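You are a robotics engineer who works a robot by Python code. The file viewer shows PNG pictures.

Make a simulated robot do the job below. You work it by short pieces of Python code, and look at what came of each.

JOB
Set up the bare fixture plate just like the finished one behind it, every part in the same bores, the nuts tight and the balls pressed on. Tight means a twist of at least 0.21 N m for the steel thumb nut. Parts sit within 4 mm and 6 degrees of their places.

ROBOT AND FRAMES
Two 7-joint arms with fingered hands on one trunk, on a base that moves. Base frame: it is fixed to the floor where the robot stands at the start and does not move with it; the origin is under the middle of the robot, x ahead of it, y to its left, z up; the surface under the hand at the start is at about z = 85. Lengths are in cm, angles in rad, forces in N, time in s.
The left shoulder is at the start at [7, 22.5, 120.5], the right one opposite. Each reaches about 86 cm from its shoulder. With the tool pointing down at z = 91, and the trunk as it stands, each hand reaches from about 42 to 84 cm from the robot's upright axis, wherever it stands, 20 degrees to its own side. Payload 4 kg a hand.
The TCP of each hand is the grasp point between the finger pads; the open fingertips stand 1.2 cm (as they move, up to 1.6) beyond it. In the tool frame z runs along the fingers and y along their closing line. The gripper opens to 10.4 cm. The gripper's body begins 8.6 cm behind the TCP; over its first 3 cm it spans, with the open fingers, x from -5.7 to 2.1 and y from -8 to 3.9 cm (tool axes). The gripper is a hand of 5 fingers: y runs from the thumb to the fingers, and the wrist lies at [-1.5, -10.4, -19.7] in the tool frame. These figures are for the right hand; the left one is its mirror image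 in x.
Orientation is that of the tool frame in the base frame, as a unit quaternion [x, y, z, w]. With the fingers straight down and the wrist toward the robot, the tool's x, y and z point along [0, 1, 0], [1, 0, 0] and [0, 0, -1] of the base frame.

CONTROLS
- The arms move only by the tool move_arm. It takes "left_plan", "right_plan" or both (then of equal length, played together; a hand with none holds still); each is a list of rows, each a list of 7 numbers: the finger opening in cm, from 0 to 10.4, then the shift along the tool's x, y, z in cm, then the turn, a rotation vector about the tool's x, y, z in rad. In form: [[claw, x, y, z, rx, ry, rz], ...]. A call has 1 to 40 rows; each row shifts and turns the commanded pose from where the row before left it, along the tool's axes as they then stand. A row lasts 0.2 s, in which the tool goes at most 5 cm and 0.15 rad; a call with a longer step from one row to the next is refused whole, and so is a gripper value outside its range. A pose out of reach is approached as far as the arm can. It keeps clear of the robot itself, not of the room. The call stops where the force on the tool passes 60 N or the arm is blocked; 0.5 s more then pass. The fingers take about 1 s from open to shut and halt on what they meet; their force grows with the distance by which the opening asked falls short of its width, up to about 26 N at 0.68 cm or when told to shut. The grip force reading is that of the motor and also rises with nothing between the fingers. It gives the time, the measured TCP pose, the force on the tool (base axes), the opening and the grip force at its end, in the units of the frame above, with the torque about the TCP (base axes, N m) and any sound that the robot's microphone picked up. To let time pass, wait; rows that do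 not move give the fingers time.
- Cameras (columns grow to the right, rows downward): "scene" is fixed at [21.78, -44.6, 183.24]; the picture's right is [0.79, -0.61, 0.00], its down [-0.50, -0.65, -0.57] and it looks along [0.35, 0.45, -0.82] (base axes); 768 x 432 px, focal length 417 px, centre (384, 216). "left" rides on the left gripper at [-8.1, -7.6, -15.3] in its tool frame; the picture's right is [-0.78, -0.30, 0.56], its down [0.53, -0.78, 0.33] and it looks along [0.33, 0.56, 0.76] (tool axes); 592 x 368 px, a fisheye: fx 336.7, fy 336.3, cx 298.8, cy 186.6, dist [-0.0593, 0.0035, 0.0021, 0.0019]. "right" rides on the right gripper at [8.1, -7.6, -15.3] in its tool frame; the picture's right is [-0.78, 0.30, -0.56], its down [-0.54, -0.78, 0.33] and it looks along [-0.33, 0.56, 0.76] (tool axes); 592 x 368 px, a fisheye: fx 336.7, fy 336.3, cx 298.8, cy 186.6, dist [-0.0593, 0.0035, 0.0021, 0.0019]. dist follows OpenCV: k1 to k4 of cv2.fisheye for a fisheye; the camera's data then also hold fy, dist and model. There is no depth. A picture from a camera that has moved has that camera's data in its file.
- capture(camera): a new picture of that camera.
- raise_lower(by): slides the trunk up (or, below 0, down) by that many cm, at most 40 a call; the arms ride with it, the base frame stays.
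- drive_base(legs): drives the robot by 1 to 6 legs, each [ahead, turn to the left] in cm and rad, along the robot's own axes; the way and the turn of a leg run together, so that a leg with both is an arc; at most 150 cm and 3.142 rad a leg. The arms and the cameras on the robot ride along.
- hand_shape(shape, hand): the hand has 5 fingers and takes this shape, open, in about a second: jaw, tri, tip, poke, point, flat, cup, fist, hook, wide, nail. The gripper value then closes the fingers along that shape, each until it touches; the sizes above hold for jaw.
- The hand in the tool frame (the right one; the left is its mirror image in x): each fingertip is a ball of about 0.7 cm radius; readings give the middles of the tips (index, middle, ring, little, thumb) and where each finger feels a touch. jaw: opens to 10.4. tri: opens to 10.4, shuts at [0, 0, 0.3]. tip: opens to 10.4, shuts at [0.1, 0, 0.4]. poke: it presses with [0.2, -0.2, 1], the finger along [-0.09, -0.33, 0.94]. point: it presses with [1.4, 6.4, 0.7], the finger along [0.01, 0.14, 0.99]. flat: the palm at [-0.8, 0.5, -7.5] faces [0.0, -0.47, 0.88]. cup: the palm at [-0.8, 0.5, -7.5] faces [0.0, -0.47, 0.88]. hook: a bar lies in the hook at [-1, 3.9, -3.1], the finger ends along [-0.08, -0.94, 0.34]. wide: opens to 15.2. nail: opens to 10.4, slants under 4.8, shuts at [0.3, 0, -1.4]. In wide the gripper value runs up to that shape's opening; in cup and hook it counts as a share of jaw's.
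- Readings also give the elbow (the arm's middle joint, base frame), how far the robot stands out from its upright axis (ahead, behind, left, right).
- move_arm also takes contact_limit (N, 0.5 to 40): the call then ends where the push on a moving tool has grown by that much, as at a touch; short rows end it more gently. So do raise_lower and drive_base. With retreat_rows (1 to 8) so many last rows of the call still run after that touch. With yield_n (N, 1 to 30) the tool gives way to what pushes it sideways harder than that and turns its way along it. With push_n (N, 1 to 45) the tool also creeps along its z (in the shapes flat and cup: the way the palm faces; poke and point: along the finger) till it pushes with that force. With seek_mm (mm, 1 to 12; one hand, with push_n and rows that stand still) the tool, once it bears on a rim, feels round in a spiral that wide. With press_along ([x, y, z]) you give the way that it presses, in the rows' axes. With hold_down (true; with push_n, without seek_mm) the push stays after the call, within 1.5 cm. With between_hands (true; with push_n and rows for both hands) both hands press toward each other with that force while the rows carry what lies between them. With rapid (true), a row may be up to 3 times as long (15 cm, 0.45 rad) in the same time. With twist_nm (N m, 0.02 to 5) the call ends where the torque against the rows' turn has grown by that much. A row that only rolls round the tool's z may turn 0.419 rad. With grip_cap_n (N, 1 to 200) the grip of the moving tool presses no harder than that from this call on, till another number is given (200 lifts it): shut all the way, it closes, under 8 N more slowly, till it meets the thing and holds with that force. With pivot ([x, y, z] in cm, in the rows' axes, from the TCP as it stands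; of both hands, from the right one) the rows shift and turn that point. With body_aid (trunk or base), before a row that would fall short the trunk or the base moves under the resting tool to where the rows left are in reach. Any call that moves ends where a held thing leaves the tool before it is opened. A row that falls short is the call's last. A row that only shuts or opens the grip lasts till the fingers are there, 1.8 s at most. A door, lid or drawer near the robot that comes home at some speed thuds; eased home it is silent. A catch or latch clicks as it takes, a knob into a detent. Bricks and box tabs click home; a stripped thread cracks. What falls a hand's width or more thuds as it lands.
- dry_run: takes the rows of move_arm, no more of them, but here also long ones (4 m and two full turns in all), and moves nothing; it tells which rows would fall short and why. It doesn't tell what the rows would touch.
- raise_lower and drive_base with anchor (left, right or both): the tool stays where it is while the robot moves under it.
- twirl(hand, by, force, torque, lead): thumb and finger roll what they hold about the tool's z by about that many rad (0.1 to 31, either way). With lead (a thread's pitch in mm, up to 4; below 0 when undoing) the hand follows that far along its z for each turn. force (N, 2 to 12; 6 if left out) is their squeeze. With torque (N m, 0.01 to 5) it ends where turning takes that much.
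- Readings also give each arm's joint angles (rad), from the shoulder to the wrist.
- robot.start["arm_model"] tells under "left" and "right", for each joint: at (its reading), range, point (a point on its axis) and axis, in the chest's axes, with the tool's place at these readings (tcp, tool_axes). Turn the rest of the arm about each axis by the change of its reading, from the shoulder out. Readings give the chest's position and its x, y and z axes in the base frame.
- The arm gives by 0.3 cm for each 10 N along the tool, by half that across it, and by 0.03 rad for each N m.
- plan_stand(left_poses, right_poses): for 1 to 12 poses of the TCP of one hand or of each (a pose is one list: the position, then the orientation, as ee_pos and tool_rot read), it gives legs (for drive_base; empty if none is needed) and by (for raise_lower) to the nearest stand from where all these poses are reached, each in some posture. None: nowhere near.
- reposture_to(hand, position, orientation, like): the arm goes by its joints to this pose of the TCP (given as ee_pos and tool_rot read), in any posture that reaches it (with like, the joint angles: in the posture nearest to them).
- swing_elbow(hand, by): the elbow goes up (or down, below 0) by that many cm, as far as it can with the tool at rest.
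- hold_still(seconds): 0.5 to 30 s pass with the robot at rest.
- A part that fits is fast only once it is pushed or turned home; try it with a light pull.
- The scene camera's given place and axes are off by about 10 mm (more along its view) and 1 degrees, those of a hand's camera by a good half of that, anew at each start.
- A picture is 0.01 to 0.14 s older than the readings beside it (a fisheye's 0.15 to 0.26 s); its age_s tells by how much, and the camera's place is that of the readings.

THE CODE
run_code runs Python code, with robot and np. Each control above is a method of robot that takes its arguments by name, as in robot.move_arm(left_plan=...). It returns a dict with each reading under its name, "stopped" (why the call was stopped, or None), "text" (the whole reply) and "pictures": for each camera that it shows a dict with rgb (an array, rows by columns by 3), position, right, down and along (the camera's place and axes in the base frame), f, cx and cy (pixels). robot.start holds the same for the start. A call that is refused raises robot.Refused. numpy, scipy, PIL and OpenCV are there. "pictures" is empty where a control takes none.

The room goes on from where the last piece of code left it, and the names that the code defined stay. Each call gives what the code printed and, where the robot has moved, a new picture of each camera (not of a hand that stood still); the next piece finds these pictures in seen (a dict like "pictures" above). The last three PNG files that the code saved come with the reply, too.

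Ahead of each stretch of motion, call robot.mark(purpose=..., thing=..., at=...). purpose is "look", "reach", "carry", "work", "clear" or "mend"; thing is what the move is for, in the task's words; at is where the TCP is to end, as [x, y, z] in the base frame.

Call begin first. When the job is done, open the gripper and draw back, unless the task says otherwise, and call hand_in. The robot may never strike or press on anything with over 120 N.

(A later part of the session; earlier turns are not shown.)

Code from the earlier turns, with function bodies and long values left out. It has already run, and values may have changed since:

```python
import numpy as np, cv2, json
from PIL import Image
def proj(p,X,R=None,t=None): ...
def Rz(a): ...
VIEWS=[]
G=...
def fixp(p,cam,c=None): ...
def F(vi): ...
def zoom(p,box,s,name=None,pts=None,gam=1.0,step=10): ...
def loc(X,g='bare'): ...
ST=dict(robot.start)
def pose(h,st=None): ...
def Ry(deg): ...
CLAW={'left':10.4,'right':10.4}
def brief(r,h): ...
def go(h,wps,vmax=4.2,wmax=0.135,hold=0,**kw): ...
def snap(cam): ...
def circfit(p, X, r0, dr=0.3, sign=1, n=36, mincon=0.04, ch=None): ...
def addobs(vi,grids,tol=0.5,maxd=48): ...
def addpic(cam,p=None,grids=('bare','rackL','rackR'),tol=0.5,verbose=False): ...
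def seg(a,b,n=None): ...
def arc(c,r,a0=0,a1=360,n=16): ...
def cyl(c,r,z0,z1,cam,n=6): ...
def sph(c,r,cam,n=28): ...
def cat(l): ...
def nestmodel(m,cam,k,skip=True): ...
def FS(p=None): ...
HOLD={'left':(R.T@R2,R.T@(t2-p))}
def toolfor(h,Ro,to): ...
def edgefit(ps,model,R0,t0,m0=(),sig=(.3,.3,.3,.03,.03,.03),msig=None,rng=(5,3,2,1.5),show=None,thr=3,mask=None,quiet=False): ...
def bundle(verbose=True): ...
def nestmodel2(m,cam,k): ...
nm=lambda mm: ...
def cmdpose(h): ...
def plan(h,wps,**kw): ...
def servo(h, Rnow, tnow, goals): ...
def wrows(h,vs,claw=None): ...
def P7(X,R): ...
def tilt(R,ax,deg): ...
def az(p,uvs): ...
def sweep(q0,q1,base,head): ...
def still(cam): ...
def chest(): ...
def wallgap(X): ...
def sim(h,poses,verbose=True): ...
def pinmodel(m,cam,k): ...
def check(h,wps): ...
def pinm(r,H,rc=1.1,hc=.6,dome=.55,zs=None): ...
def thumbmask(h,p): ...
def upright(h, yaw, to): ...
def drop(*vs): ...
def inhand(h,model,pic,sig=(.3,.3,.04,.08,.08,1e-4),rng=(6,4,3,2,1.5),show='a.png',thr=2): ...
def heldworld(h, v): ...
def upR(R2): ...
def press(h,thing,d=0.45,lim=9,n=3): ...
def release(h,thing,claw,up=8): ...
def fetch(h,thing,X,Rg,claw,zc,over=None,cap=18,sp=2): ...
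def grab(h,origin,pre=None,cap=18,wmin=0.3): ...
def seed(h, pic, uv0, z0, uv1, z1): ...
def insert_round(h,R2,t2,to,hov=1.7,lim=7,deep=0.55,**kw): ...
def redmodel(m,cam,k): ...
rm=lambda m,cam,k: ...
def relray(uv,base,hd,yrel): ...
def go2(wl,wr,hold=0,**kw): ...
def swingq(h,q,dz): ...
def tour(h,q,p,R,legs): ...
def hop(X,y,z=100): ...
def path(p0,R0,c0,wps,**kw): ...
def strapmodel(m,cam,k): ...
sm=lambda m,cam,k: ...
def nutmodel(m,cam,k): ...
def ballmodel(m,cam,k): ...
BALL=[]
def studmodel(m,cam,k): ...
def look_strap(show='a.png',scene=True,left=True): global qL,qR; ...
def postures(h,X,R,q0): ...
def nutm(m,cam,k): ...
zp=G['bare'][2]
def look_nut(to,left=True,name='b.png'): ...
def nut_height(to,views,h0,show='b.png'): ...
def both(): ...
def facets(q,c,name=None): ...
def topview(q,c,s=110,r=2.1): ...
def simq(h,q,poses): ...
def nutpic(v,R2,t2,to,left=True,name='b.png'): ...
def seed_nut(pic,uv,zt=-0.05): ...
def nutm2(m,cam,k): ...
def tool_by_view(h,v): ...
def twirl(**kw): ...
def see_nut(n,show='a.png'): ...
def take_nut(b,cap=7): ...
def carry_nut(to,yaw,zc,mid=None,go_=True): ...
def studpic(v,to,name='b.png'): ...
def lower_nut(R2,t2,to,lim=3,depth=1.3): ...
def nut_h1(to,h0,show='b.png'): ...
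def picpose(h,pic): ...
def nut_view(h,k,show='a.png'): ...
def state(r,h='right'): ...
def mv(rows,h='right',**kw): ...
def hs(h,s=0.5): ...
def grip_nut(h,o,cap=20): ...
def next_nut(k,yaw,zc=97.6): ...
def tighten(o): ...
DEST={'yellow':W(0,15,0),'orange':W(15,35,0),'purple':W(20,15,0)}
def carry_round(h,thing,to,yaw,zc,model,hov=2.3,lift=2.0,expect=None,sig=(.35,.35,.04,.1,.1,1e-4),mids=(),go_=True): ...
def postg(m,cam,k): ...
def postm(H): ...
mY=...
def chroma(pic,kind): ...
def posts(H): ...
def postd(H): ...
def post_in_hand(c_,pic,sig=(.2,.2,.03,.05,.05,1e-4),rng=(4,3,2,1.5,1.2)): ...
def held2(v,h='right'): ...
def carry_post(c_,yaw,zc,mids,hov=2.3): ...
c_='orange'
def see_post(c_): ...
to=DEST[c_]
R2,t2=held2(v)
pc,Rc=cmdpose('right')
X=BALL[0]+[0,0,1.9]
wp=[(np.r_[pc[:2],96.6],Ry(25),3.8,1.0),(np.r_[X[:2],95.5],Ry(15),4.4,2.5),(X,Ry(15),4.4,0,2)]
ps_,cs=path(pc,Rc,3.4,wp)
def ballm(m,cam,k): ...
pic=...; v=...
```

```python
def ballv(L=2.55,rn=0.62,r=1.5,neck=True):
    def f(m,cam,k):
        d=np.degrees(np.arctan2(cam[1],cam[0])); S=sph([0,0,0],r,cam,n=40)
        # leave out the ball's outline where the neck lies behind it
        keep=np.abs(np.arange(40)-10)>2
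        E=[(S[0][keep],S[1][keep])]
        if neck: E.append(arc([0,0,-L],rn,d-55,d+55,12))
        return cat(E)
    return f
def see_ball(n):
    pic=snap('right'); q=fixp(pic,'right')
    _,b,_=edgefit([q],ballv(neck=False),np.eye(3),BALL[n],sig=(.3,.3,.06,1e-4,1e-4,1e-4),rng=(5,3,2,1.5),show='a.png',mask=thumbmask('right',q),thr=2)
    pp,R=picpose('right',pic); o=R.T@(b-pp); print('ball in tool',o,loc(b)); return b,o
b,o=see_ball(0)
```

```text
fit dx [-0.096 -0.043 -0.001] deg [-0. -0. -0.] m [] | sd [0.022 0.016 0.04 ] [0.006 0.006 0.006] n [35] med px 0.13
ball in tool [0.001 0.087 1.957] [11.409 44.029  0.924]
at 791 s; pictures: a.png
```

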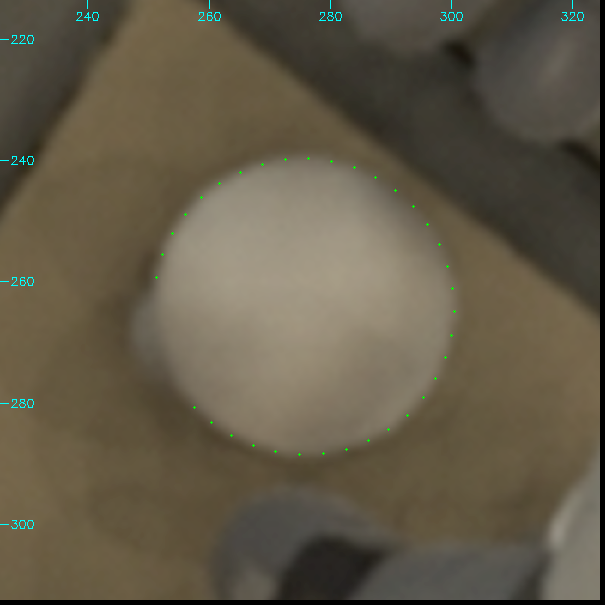

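```python
def take_ball(o,cap=10):
    d=o-np.array([0,0.05,0.38]); c=CLAW['right']
    r=mv([[c,d[0],d[1],d[2]*.4,0,0,0],[c,0,0,d[2]*.4,0,0,0],[c-.5,0,0,d[2]*.2,0,0,0],[3.3,0,0,0,0,0,0],[0,0,0,0,0,0,0],[0,0,0,0,0,0,0],[0,0,0,0,0,0,0]],grip_cap_n=cap)
    if r['stopped'] or ST['right_opening']<1.6: raise Exception('grip failed')
    HOLD['right']=(np.diag([1.,-1,-1]),np.array([0,0.05,0.38]))
def ball_in_hand(pic,L=2.55,rn=.62,sig=(.2,.2,.1,.06,.06,1e-4),show='a.png'):
    p,R=pose('right'); pp,_=picpose('right',pic); pic=dict(pic); pic['position']=pic['position']+(p-pp)
    q=fixp(pic,'right'); tm=thumbmask('right',q)
    R2,t2,_=edgefit([q],ballv(neck=False),R@HOLD['right'][0],p+R@HOLD['right'][1],sig=(*sig[:3],1e-4,1e-4,1e-4),rng=(4,3,2,1.5),show=None,mask=tm,thr=2)
    R2,t2,_=edgefit([q],ballv(L,rn),R2,t2,sig=(.05,.05,.03,*sig[3:]),rng=(3,2,1.5,1.2),show=show,mask=tm,thr=1.2)
    HOLD['right']=(R.T@R2,R.T@(t2-p)); print('  in tool',HOLD['right'][1],'axis deg',np.degrees(HOLD['right'][0][:2,2]))
take_ball(o)
pic=snap('right'); picB0=pic; ball_in_hand(pic)
zoom(pic,(235,215,335,310),9,'b.png',gam=.7);
```

```text
t793.8 yaw 15.1 loc [11.62 44.11  1.31] Ftool [ 0.  -0.1 -0.1] M [0.02, 0.03, 0.0] open 2.61 gf 7.3 tips [[0.75, 2.01, 0.38], [-0.91, 1.77, 0.29], [0.0, -1.79, 0.2]] touch ['right_touch: [[0.81, 1.53, 0.34], [-0.67, 1.34, 0.28], -, -, [0.13, -1.27, 0.06]]'] 
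fit dx [ 0.127 -0.216  0.148] deg [0. 0. 0.] m [] | sd [0.027 0.029 0.051] [0.006 0.006 0.006] n [28] med px 0.15
fit dx [0.007 0.01  0.016] deg [ 6.08  -0.548 -0.   ] m [] | sd [0.015 0.016 0.025] [0.58  0.417 0.006] n [39] med px 0.12
  in tool [0.133 0.255 0.216] axis deg [-0.547  6.068]
at 794 s; pictures: scene, right, a.png, b.png
```

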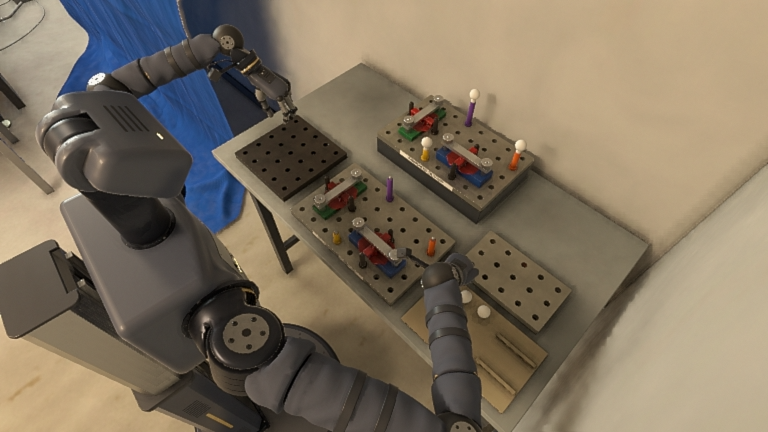

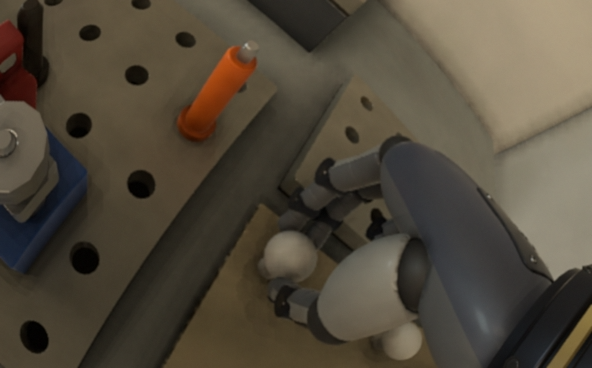

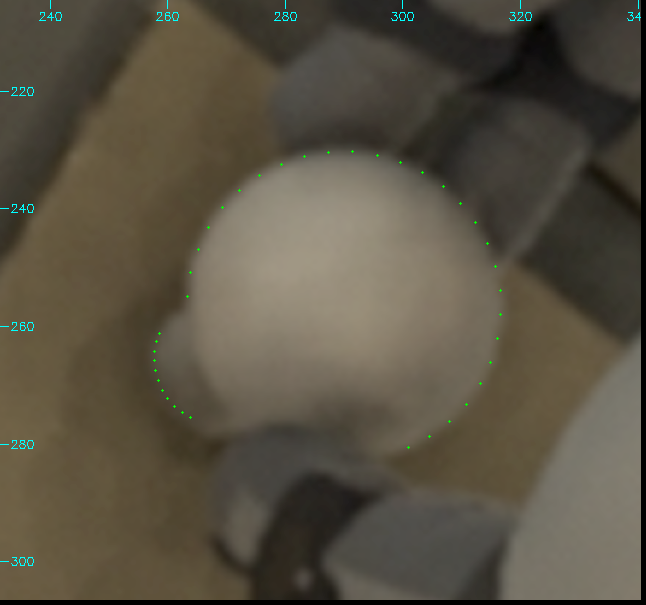

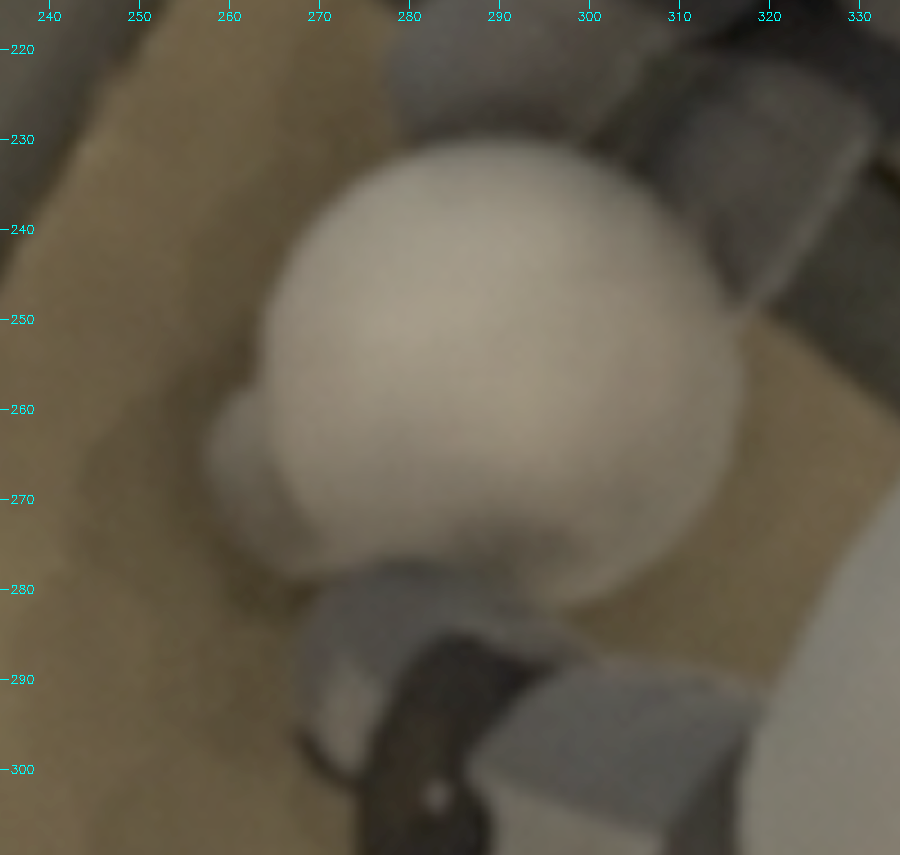

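```python
def ballfull(m,cam,k):
    L,rn=m[:2]; d=np.degrees(np.arctan2(cam[1],cam[0])); S=sph([0,0,0],1.5,cam,n=40); keep=np.abs(np.arange(40)-10)>3
    E=[(S[0][keep],S[1][keep]),arc([0,0,-L],rn,d-(55 if k==0 else 85),d+(55 if k==0 else 85),14)]
    if k>0: E.append(cyl([0,0],rn,-L+.05,-L+.45,cam,4))
    return cat(E)
vis=[]
for i,V in enumerate(VIEWS):
    if i in (71,): continue
    try:
        q=F(i)
        if q.get('model')!='fisheye': continue
        uv=proj(q,[BALL[0]])[0]; d=q['position']-BALL[0]; ang=np.degrees(np.arccos(d[2]/np.linalg.norm(d)))
        if 20<uv[0]<570 and 20<uv[1]<350 and (BALL[0]-q['position'])@q['along']>0 and np.linalg.norm(d)<40: vis.append((i,uv.round(),round(ang),round(np.linalg.norm(d))))
    except Exception as e: pass
print(vis)
ims=[zoom(F(i),(uv[0]-30,uv[1]-30,uv[0]+30,uv[1]+30),4,gam=.7) for i,uv,_,_ in vis][:12]
while len(ims)%6: ims.append(0*ims[0])
Image.fromarray(np.vstack([np.hstack(ims[k:k+6]) for k in range(0,len(ims),6)])).save('a.png')
```

```text
[(6, array([488.,  34.]), 43, 26), (7, array([488.,  34.]), 43, 26), (16, array([ 80., 268.]), 7, 38), (27, array([189., 189.]), 26, 33), (28, array([236., 138.]), 54, 37), (29, array([217., 121.]), 58, 36), (34, array([195., 180.]), 27, 33), (38, array([400., 296.]), 52, 39), (56, array([359., 322.]), 44, 34), (57, array([372., 322.]), 47, 33), (58, array([374., 322.]), 47, 32), (59, array([310., 153.]), 46, 31), (60, array([368., 300.]), 46, 33)]
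at 794 s; pictures: a.png
```

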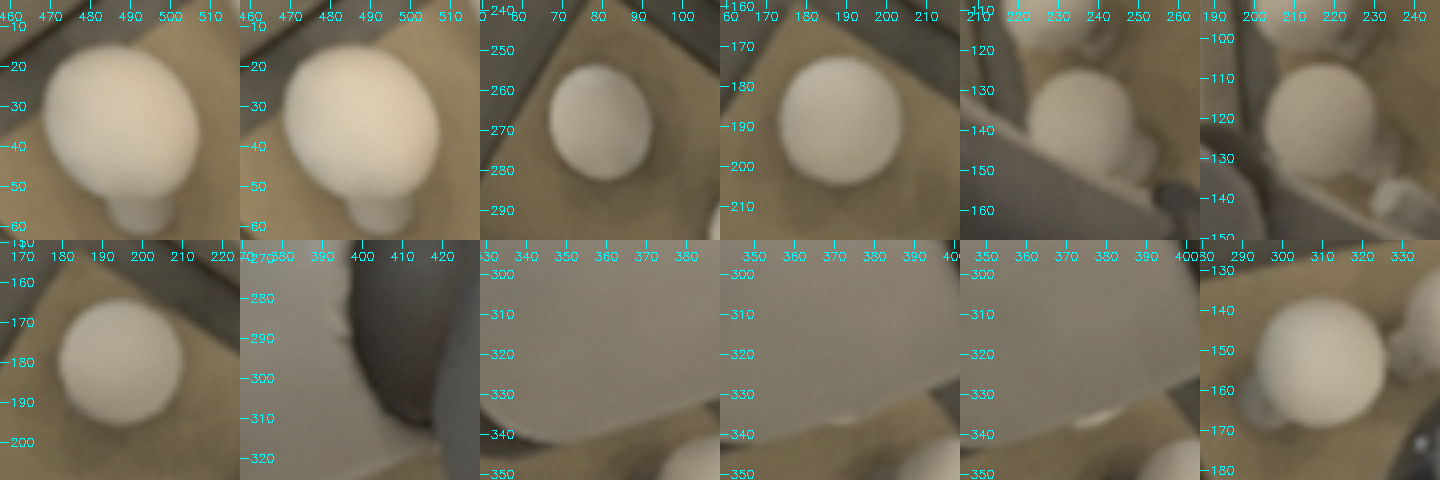

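```python
res=[]
for j,(i,k) in enumerate(((71,0),(6,1),(59,1))):
    _,bb,m=edgefit([F(i)],lambda m,cam,kk,k=k:ballfull(m,cam,k),np.eye(3),BALL[0],m0=[2.55,.64],msig=[.1,.05],sig=(.2,.2,.1,1e-4,1e-4,1e-4),rng=(3,2,1.5,1.2),show='abc'[j]+'.png',thr=1.2); res.append(m)
```

```text
fit dx [-0.029  0.005 -0.035] deg [ 0. -0. -0.] m [2.556 0.658] | sd [0.027 0.019 0.048] [0.006 0.006 0.006] n [44] med px 0.12
fit dx [ 0.015 -0.004 -0.061] deg [ 0. -0.  0.] m [2.48  0.674] | sd [0.05  0.027 0.058] [0.006 0.006 0.006] n [55] med px 0.09
fit dx [ 0.014 -0.078 -0.088] deg [-0.  0. -0.] m [2.426 0.697] | sd [0.027 0.07  0.069] [0.006 0.006 0.006] n [55] med px 0.08
at 794 s; pictures: a.png, b.png, c.png
```

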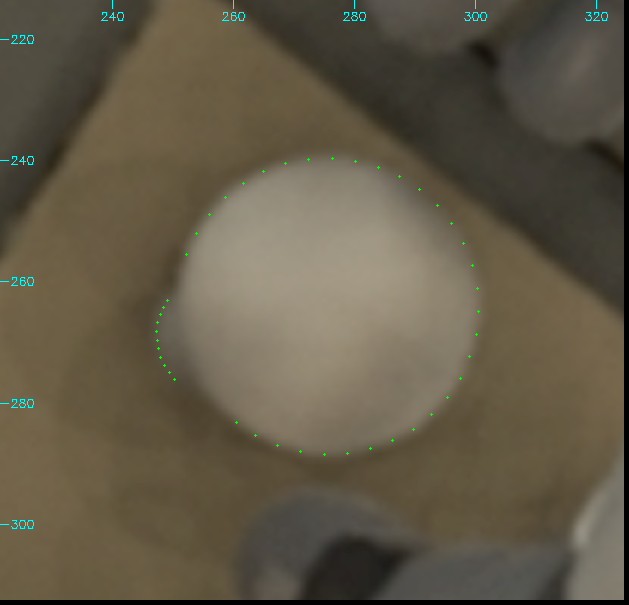

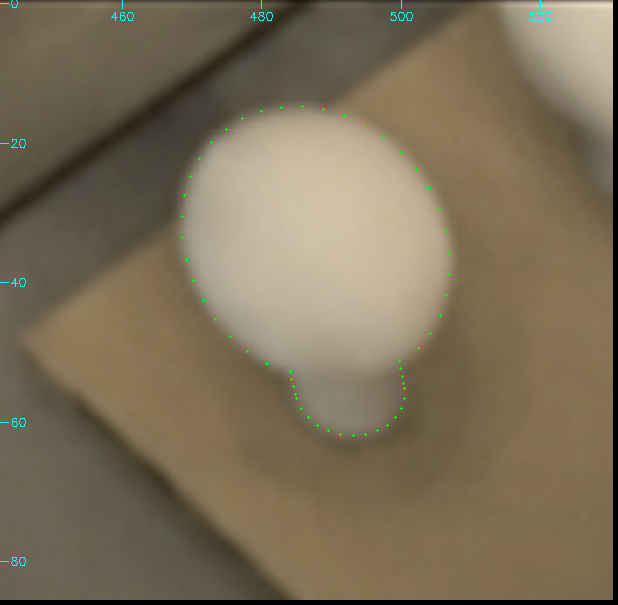

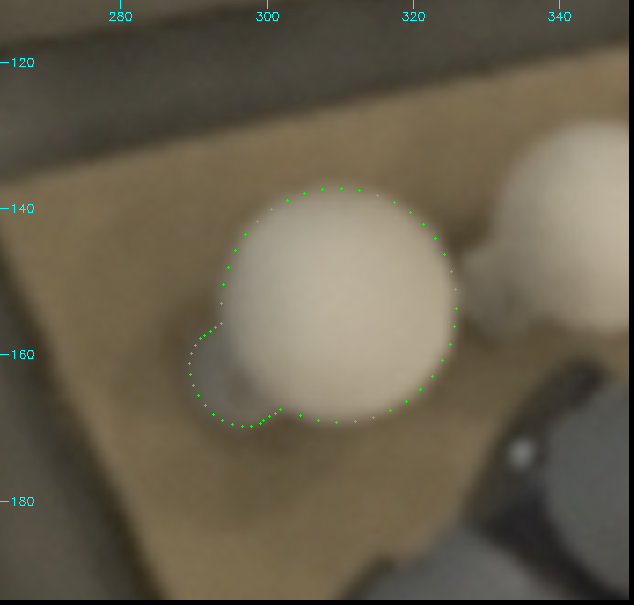

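```python
BL,BR=2.48,0.695
ball_in_hand(picB0,BL,BR,show=None)
HB={'yellow':4.13,'orange':6.3,'purple':9.0}
def carry_ball(c_,yaw,mids,zc,gap=4.15,go_=True):
    h='right'; to=DEST[c_]+[0,0,HB[c_]+gap]; pT,RT=upright(h,yaw,to); pc,Rc=cmdpose(h)
    wp=[(pc+[0,0,1.6],Rc,0,0,0.8)]+list(mids)+[(np.r_[pT[:2],zc],RT,0,2),(pT,RT,0,0,1.2)]
    ok=check(h,wp); print(np.array([p_[0] for p_ in path(pc,Rc,0,wp)[0]]).round(1).tolist())
    if not go_: return ok
    if not ok: raise Exception('not in reach')
    robot.mark(purpose='carry',thing='white ball',at=(DEST[c_]+[0,0,HB[c_]+2.9]).tolist())
    r=go(h,wp,hold=3); print(ST['right_elbow'])
    if r['stopped']: raise Exception('stopped')
    return look_ball(c_)
def look_ball(c_,name='b.png'):
    pic=snap('right'); v=addpic('right',pic); ball_in_hand(pic,BL,BR); R2,t2=held2(v); q=F(v); to=DEST[c_]
    P=np.vstack([posts(HB[c_])(None,q['position']-to,0)[0]+to,arc(to+[0,0,HB[c_]+.8],.3,n=12)[0]])
    zoom(q,(195,215,335,310),8,name,pts=P,gam=.6); print('neck end',loc(t2-BL*R2[:,2])); return v,R2,t2
pc,Rc=cmdpose('right'); c_='yellow'
mids=[(np.array([61,-17,97.]),Ry(20),0,3),(np.array([55,-9,100.]),Ry(35),0,5)]
carry_ball(c_,60,mids,100,go_=False)
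```

```text
fit dx [0.028 0.032 0.047] deg [-0. -0.  0.] m [] | sd [0.028 0.033 0.046] [0.006 0.006 0.006] n [28] med px 0.11
fit dx [0.005 0.004 0.002] deg [ 1.037  1.565 -0.   ] m [] | sd [0.015 0.018 0.024] [0.491 0.431 0.006] n [40] med px 0.16
  in tool [0.165 0.225 0.162] axis deg [1.019 7.097]
end q [ 1.38  0.64 -1.62  2.31  0.81 -0.96  0.84] elbow [ 44.9 -33.3 114.9] min wall gap elbow 10.8 wrist 31.7 err 0.00
17 rows: every row is in reach
[[62.7, -17.3, 89.2], [62.7, -17.3, 90.0], [62.4, -17.3, 91.3], [61.8, -17.2, 94.0], [60.2, -15.9, 97.2], [57.9, -12.9, 98.5], [55.8, -9.7, 99.5], [53.9, -6.2, 99.9], [52.4, -2.5, 100.0], [50.9, 1.3, 100.0], [49.4, 5.0, 100.0], [48.2, 7.8, 100.0], [47.8, 9.0, 99.7], [47.5, 9.6, 98.8], [47.5, 9.7, 97.6], [47.5, 9.7, 96.5], [47.5, 9.7, 95.6]]
at 794 s; pictures: scene
```

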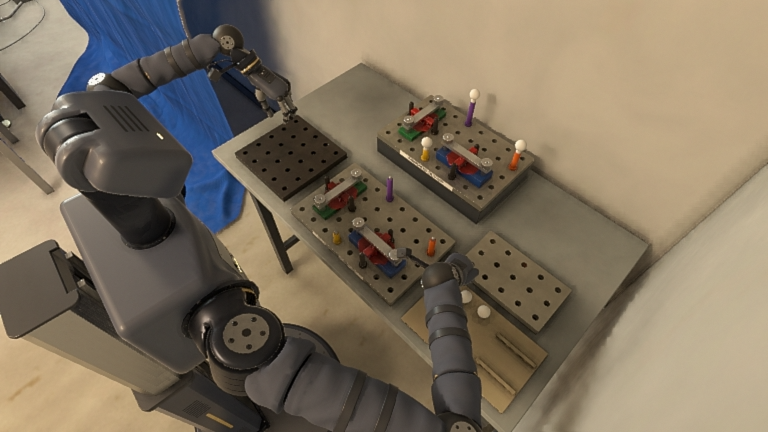

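```python
v,R2,t2=carry_ball(c_,60,mids,100)
```

```text
end q [ 1.38  0.64 -1.62  2.31  0.81 -0.96  0.84] elbow [ 44.9 -33.3 114.9] min wall gap elbow 10.8 wrist 31.7 err 0.00
17 rows: every row is in reach
[[62.7, -17.3, 89.2], [62.7, -17.3, 90.0], [62.4, -17.3, 91.3], [61.8, -17.2, 94.0], [60.2, -15.9, 97.2], [57.9, -12.9, 98.5], [55.8, -9.7, 99.5], [53.9, -6.2, 99.9], [52.4, -2.5, 100.0], [50.9, 1.3, 100.0], [49.4, 5.0, 100.0], [48.2, 7.8, 100.0], [47.8, 9.0, 99.7], [47.5, 9.6, 98.8], [47.5, 9.7, 97.6], [47.5, 9.7, 96.5], [47.5, 9.7, 95.6]]
right t797.9 pos [47.58  9.76 95.61] loc [ 0.08 15.2   8.4 ] yaw 59.85 tilt [2.64 6.75] F [0.2, 0.5, 0.1] M [0.02, -0.01, 0.02] open 2.33 gf 9.7  right_touch: [[0.87, 1.52, 0.44], [-0.66, 1.29, 0.3], -, -, [0.11, -1.31, 0.23]] | right joints allow a turn about the tool's z of: [1.92, -3.84]
[45.12, -33.5, 115.25]
view 72 {'bare': 7, 'rackL': 3, 'rackR': 0}
d [-0.019 -0.022 -0.011  0.001  0.001  0.   ]
fit dx [-0.001  0.045 -0.068] deg [-0. -0.  0.] m [] | sd [0.032 0.046 0.063] [0.006 0.006 0.006] n [24] med px 0.13
fit dx [-0.001  0.003 -0.   ] deg [1.235 0.39  0.   ] m [] | sd [0.015 0.02  0.025] [0.544 0.451 0.006] n [35] med px 0.18
  in tool [0.163 0.169 0.224] axis deg [1.409 8.319]
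  held at [-0.006 15.042  8.14 ] lean deg [ 0.412 -1.049]
neck end [-0.024 15.087  5.66 ]
at 798 s; pictures: scene, right, a.png, b.png
```

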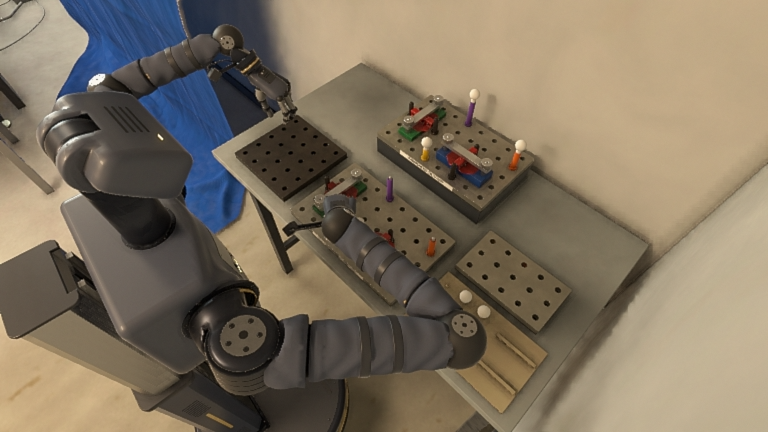

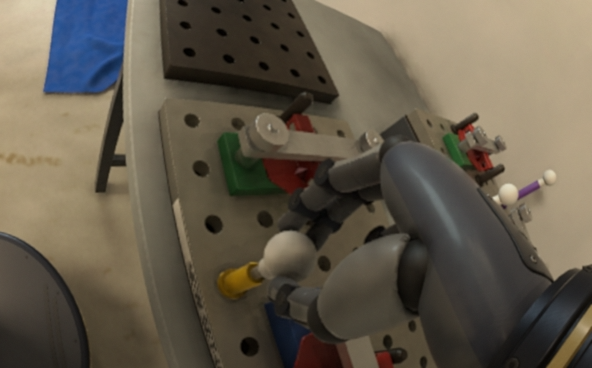

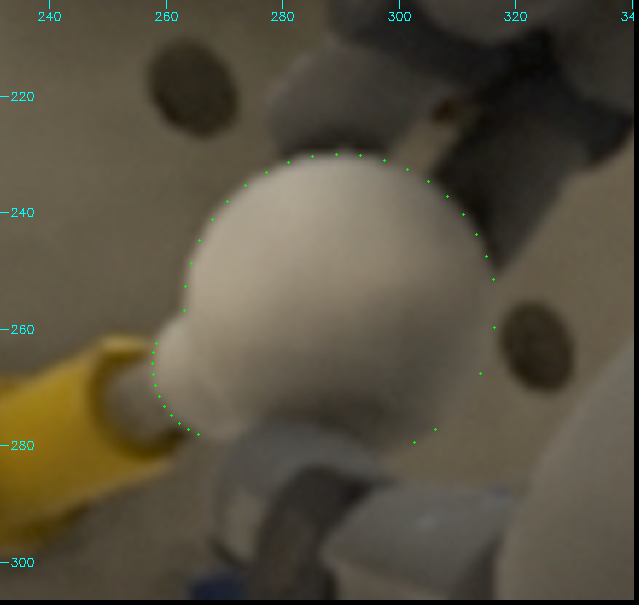

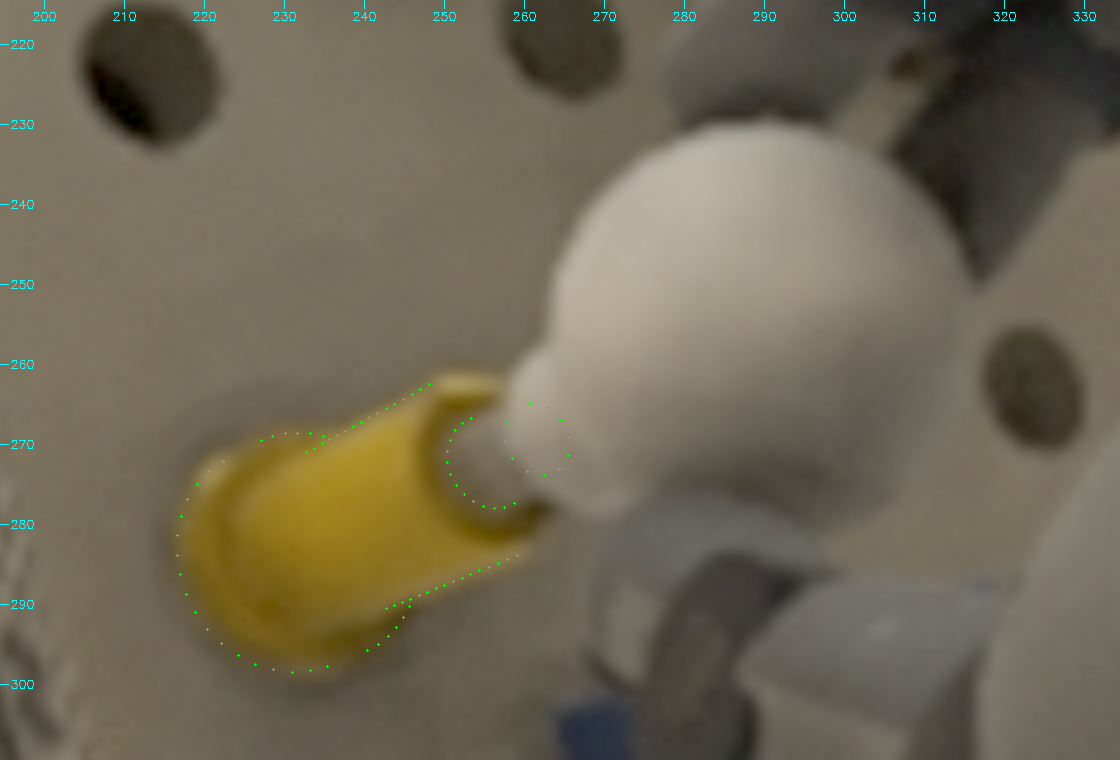

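```python
def lower_ball(c_,R2,t2,lim=4):
    to=DEST[c_]; e=t2-BL*R2[:,2]; d=to-e; H=HB[c_]; dz=e[2]-zp-H
    rows=[[d[0],d[1],-0.15]]+[[0,0,-(dz-0.15)/7]]*7+[[0,0,0]]*2
    r=mv(wrows('right',rows),contact_limit=lim); return look_ball(c_)
v,R2,t2=lower_ball(c_,R2,t2)
```

```text
t800.1 yaw 59.9 loc [ 0.12 15.26  6.79] Ftool [-0.1 -0.3 -1.1] M [0.03, -0.01, -0.02] open 2.32 gf 10.1 tips [[0.85, 1.94, 0.42], [-0.86, 1.82, 0.39], [-0.14, -1.74, 0.27]] touch ['right_touch: [[0.72, 1.55, 0.28], [-0.69, 1.3, 0.29], -, -, [0.0, -1.22, 0.19]]'] 
view 73 {'bare': 6, 'rackL': 2, 'rackR': 0}
d [ 0.026  0.067  0.052 -0.     0.001  0.   ]
fit dx [-0.045 -0.071 -0.053] deg [-0. -0.  0.] m [] | sd [0.028 0.04  0.054] [0.006 0.006 0.006] n [26] med px 0.11
fit dx [-0.005 -0.007 -0.007] deg [0.305 0.023 0.   ] m [] | sd [0.014 0.019 0.024] [0.449 0.433 0.006] n [40] med px 0.11
  in tool [0.112 0.237 0.293] axis deg [1.432 8.621]
  held at [ 0.109 14.98   6.54 ] lean deg [ 0.567 -1.383]
neck end [ 0.085 15.04   4.06 ]
at 800 s; pictures: scene, right, a.png, b.png
```

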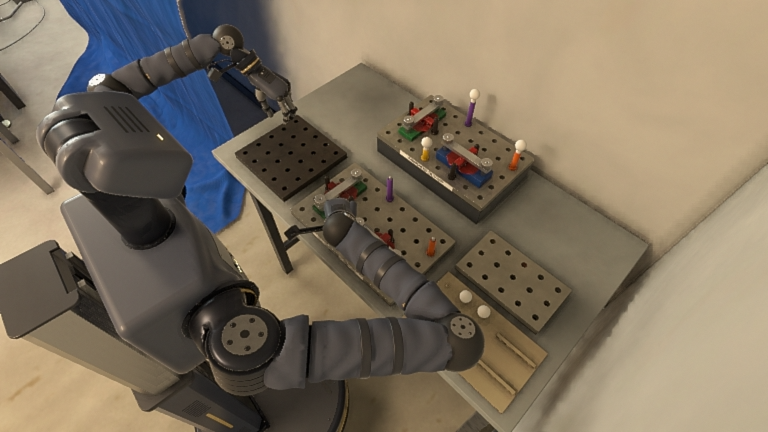

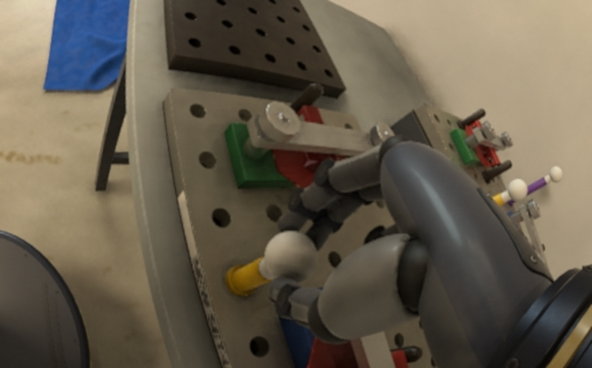

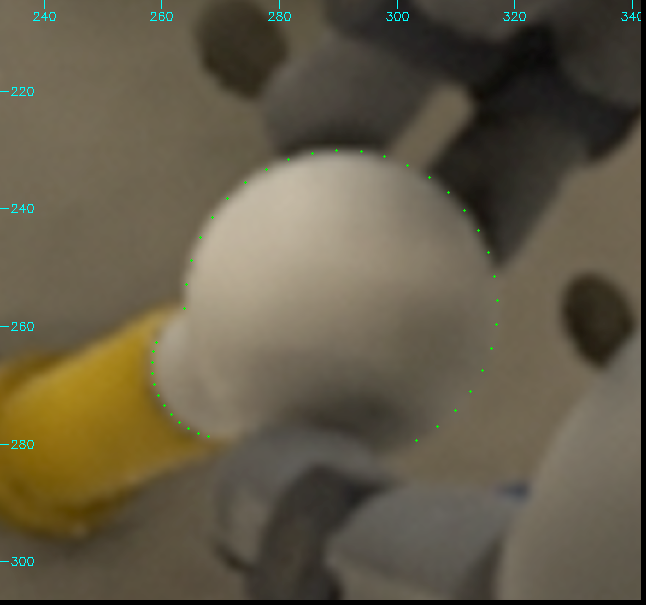

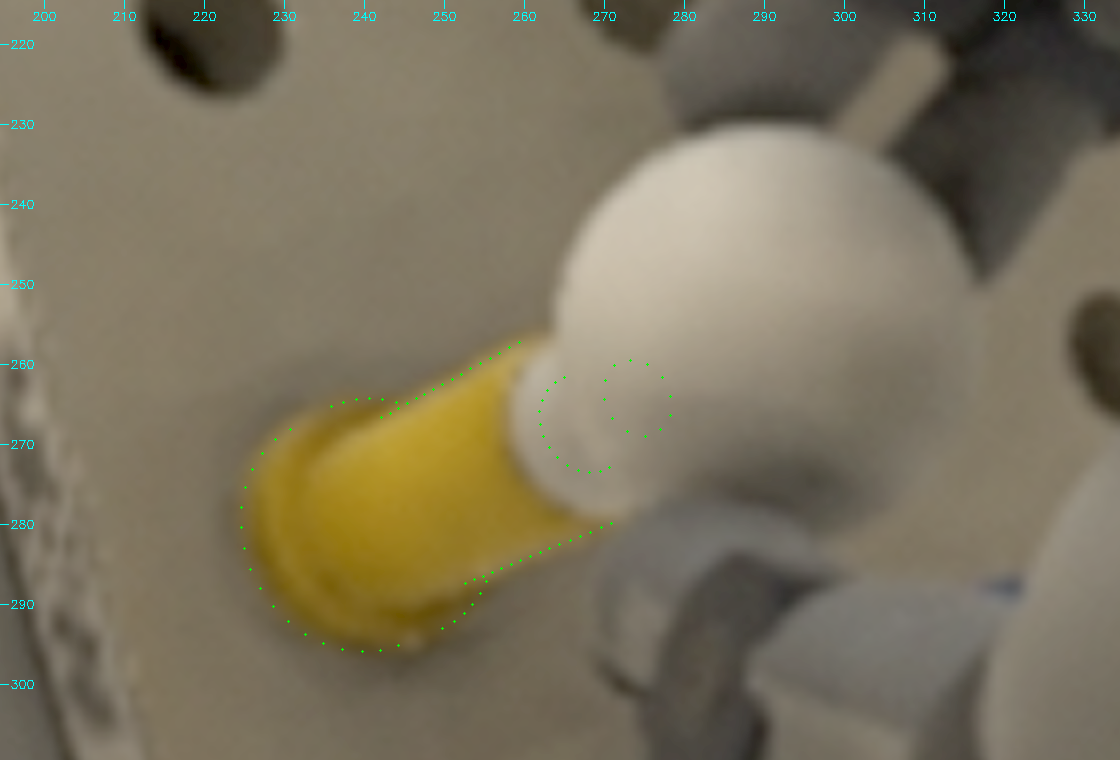

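```python
robot.mark(purpose='work',thing='white ball',at=(pose('right')[0]-[0,0,0.3]).tolist())
def extra(r):
    known=('clock','left_','right_','trunk travel','robot x','stands out','chest ','right joints')
    print('   ',[l for l in r['text'].split('\n') if l.strip() and not l.startswith(known)])
r=mv(wrows('right',[[0,0,0]]*2+[[0,0,-0.12]]*9+[[0,0,0]]*2),contact_limit=18,grip_cap_n=20); extra(r)
r=hs('right'); extra(r)
v,R2,t2=look_ball(c_)
```

```text
t802.9 yaw 59.9 loc [ 0.03 15.04  6.17] Ftool [-1.5 -0.6 -8.1] M [-0.06, 0.05, -0.05] open 2.13 gf 20.2 tips [[0.85, 1.94, 0.42], [-0.8, 1.48, 0.2], [-0.14, -1.44, 0.06]] touch ['right_touch: [[0.8, 1.53, 0.28], [-0.55, 1.25, 0.08], -, -, [-0.02, -0.94, 0.08]]'] 
    ['heard: snap']
t803.4 yaw 60.0 loc [ 0.03 15.06  6.15] Ftool [-1.4 -0.8 -7.7] M [-0.07, 0.05, -0.02] open 2.12 gf 19.7 tips [[0.85, 1.94, 0.42], [-0.8, 1.48, 0.2], [-0.14, -1.44, 0.06]] touch ['right_touch: [[0.76, 1.54, 0.2], [-0.52, 1.22, 0.09], -, -, [0.0, -1.0, 0.09]]'] 
    []
view 74 {'bare': 5, 'rackL': 1, 'rackR': 0}
d [-0.036 -0.046 -0.023  0.     0.001  0.   ]
fit dx [ 0.028 -0.179  0.058] deg [ 0.  0. -0.] m [] | sd [0.042 0.053 0.066] [0.006 0.006 0.006] n [15] med px 0.56
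fit dx [-0.045 -0.035  0.014] deg [-3.047  1.888 -0.   ] m [] | sd [0.018 0.022 0.025] [0.518 0.502 0.006] n [29] med px 0.26
  in tool [0.096 0.46  0.254] axis deg [3.315 5.587]
  held at [ 0.283 14.676  5.827] lean deg [-2.91   0.005]
neck end [ 0.408 14.676  3.35 ]
at 803 s; pictures: scene, right, a.png, b.png
```

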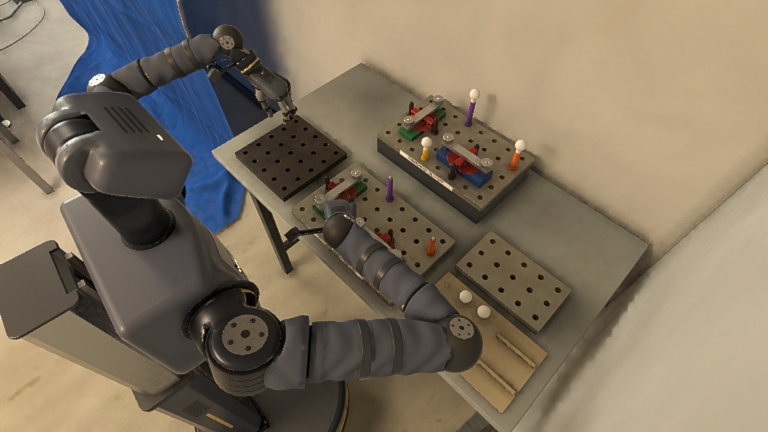

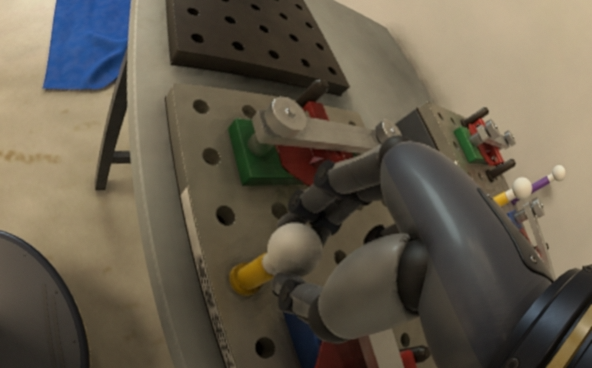

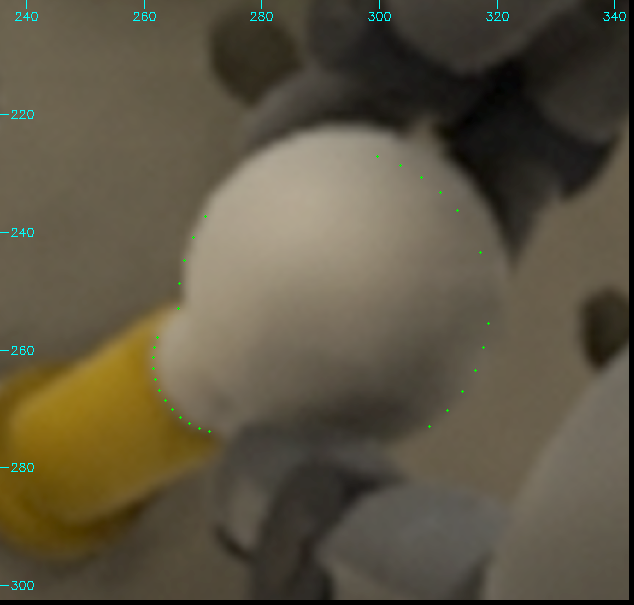

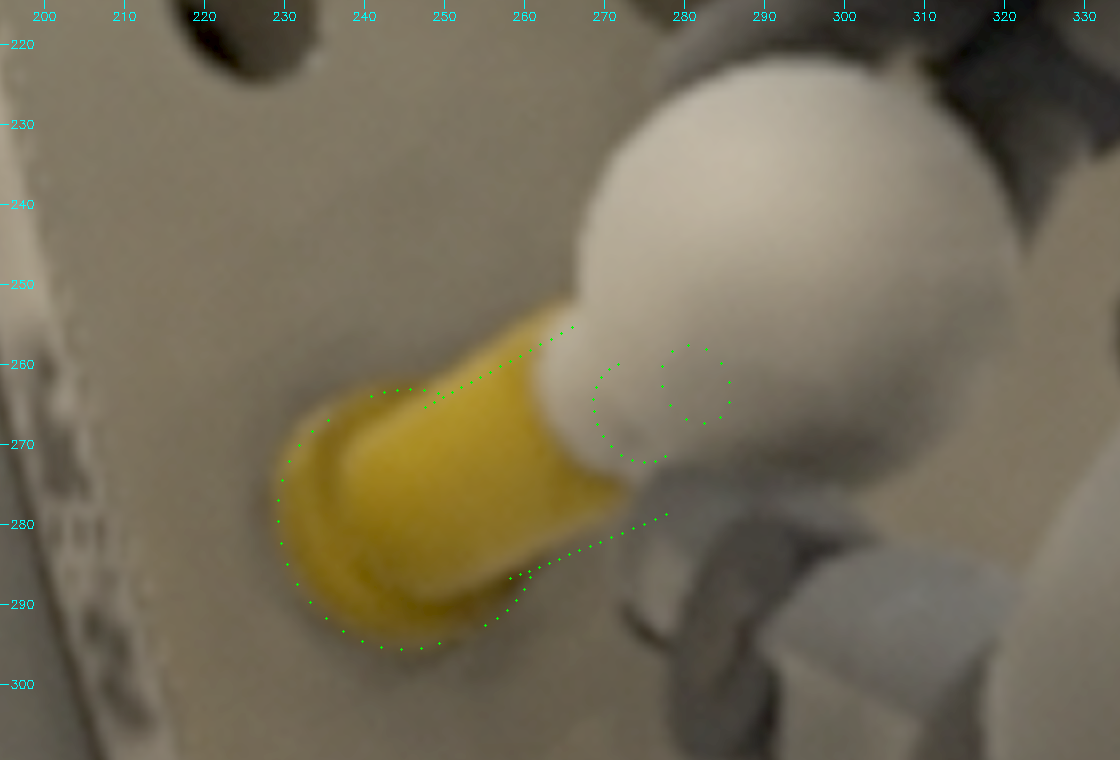

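```python
def post_height(c_,v,h0,show='b.png'):
    q=F(v); H=HB[c_]
    def mdl(m,cam,k):
        d=np.degrees(np.arctan2(cam[1],cam[0])); hc=mY[3]
        return cat([cyl([0,0],.8,1.5,H-.8,cam,12),arc([0,0,0],1.1,d-85,d+85,18),arc([0,0,hc],1.1,d+90,d+125,6),arc([0,0,hc],1.1,d-125,d-90,6)])
    Rf,tf,_=edgefit([chroma(q,c_)],mdl,np.eye(3),DEST[c_]+[0,0,h0],sig=(.03,.03,.4,.03,.03,1e-4),rng=(5,3,2,1.5),show=show,mask=thumbmask('right',q),thr=2)
    print('collar at',loc(tf),'lean',np.degrees(Rz(G['bare'][3]).T@Rf[:,2])[:2]*[1,-1]); return Rf,tf
r=mv(wrows('right',[[0,0,0.3]]*3+[[0,0,0.2]]*3+[[0,0,0]]*3),grip_cap_n=10); extra(r)
pic=snap('right'); v=addpic('right',pic); Rf,tf=post_height(c_,v,0.2)
HOLD['right']=(HOLD['right'][0],np.array([0.1,0.3,0.1])); ball_in_hand(pic,BL,BR); R2,t2=held2(v)
```

```text
t805.3 yaw 60.0 loc [ 0.01 15.05  7.15] Ftool [-0.4 -0.6  0.7] M [-0.03, 0.01, 0.0] open 2.05 gf 10.3 tips [[0.85, 1.94, 0.42], [-0.86, 1.51, 0.31], [0.03, -1.58, 0.23]] touch ['right_touch: [[0.73, 1.48, 0.19], [-0.48, 1.1, 0.15], -, -, [0.13, -0.97, 0.21]]'] 
    []
view 75 {'bare': 5, 'rackL': 2, 'rackR': 0}
d [-0.096  0.024 -0.015 -0.001 -0.001  0.002]
fit dx [0.003 0.066 0.872] deg [-3.673 -1.318 -0.   ] m [] | sd [0.026 0.014 0.054] [0.79  1.335 0.006] n [48] med px 0.27
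collar at [ 0.02  14.93   1.064] lean [-0.835 -3.809]
fit dx [ 0.178 -0.091  0.315] deg [0. 0. 0.] m [] | sd [0.029 0.042 0.056] [0.006 0.006 0.006] n [28] med px 0.25
fit dx [0.013 0.022 0.018] deg [ 3.715 -0.696 -0.   ] m [] | sd [0.014 0.02  0.025] [0.513 0.43  0.006] n [39] med px 0.14
  in tool [ 0.31   0.399 -0.213] axis deg [2.621 9.275]
  held at [-0.054 14.673  7.407] lean deg [ 0.291 -2.559]
at 805 s; pictures: scene, right, b.png, a.png
```

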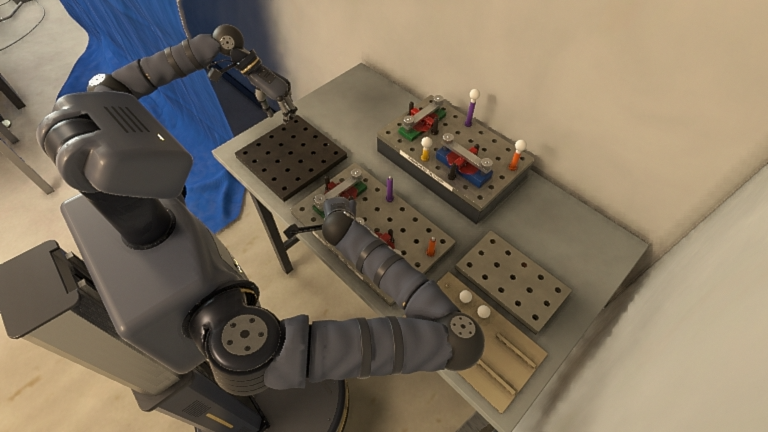

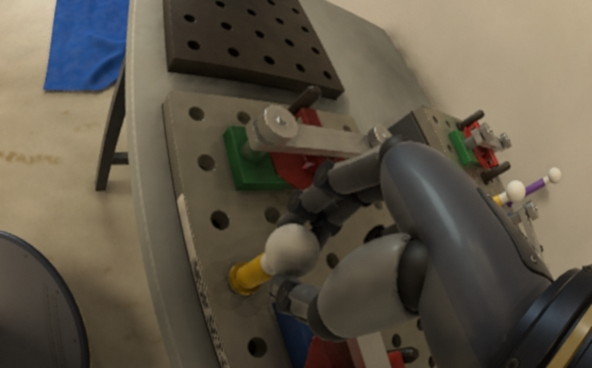

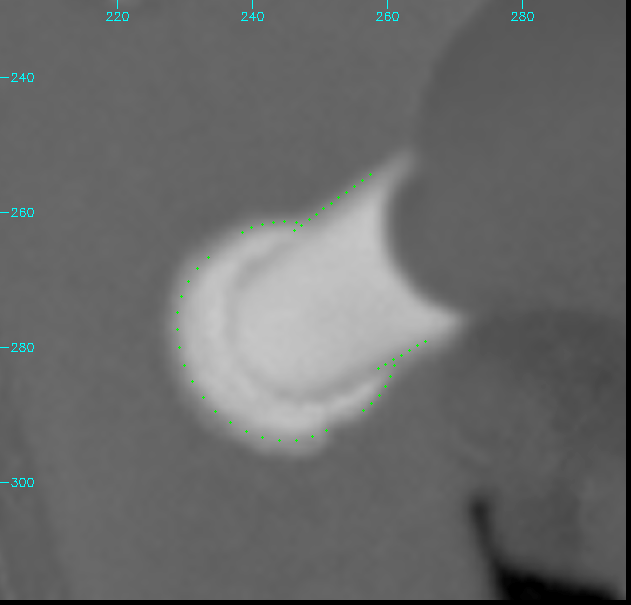

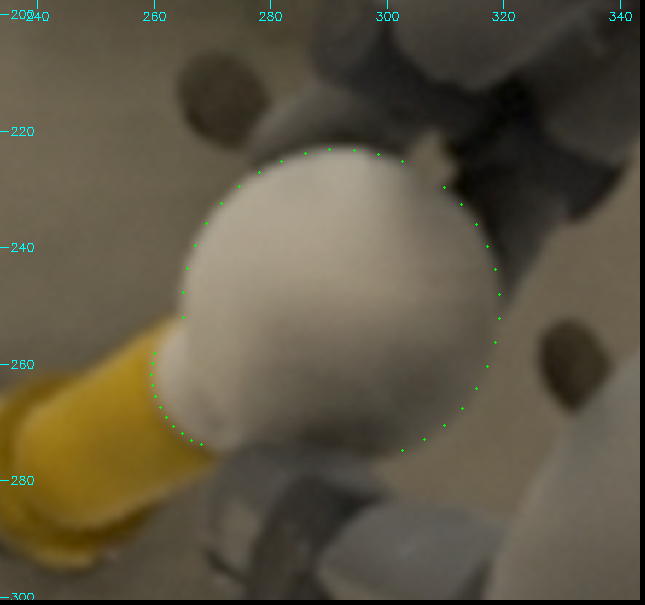

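```python
d=DEST[c_]-t2; print(d)
r=mv(wrows('right',[[d[0]*.6,d[1]*.6,-0.1],[d[0]*.4,d[1]*.4,-0.2]]+[[0,0,-0.2]]*5+[[0,0,0]]*2),contact_limit=3.5); extra(r)
pic=snap('right'); v=addpic('right',pic); Rf,tf=post_height(c_,v,0.1)
ball_in_hand(pic,BL,BR); R2,t2=held2(v)
```

```text
[ 0.104 -0.311 -7.415]
t807.3 yaw 59.9 loc [ 0.07 15.52  6.1 ] Ftool [-0.4  0.7 -2.3] M [-0.01, -0.01, -0.01] open 2.06 gf 9.8 tips [[0.77, 1.94, 0.42], [-0.86, 1.51, 0.31], [0.03, -1.58, 0.23]] touch ['right_touch: [[0.69, 1.39, 0.18], [-0.5, 1.24, 0.11], -, -, [0.18, -0.97, 0.04]]'] 
    []
view 76 {'bare': 6, 'rackL': 1, 'rackR': 0}
d [-0.02   0.043 -0.023 -0.001  0.001 -0.001]
fit dx [ 0.009 -0.042 -0.008] deg [-0.763 -2.411 -0.   ] m [] | sd [0.026 0.013 0.056] [0.652 1.304 0.006] n [52] med px 0.29
collar at [ 0.012 15.038  0.077] lean [-2.293 -1.066]
fit dx [0.08  0.026 0.081] deg [-0.  0.  0.] m [] | sd [0.025 0.037 0.045] [0.006 0.006 0.006] n [29] med px 0.14
fit dx [0.003 0.002 0.002] deg [-0.512 -1.16  -0.   ] m [] | sd [0.014 0.02  0.023] [0.47  0.453 0.006] n [40] med px 0.17
  in tool [ 0.396  0.385 -0.296] axis deg [1.462 8.774]
  held at [-0.028 14.956  6.419] lean deg [ 0.626 -1.481]
at 807 s; pictures: scene, right, b.png, a.png
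```

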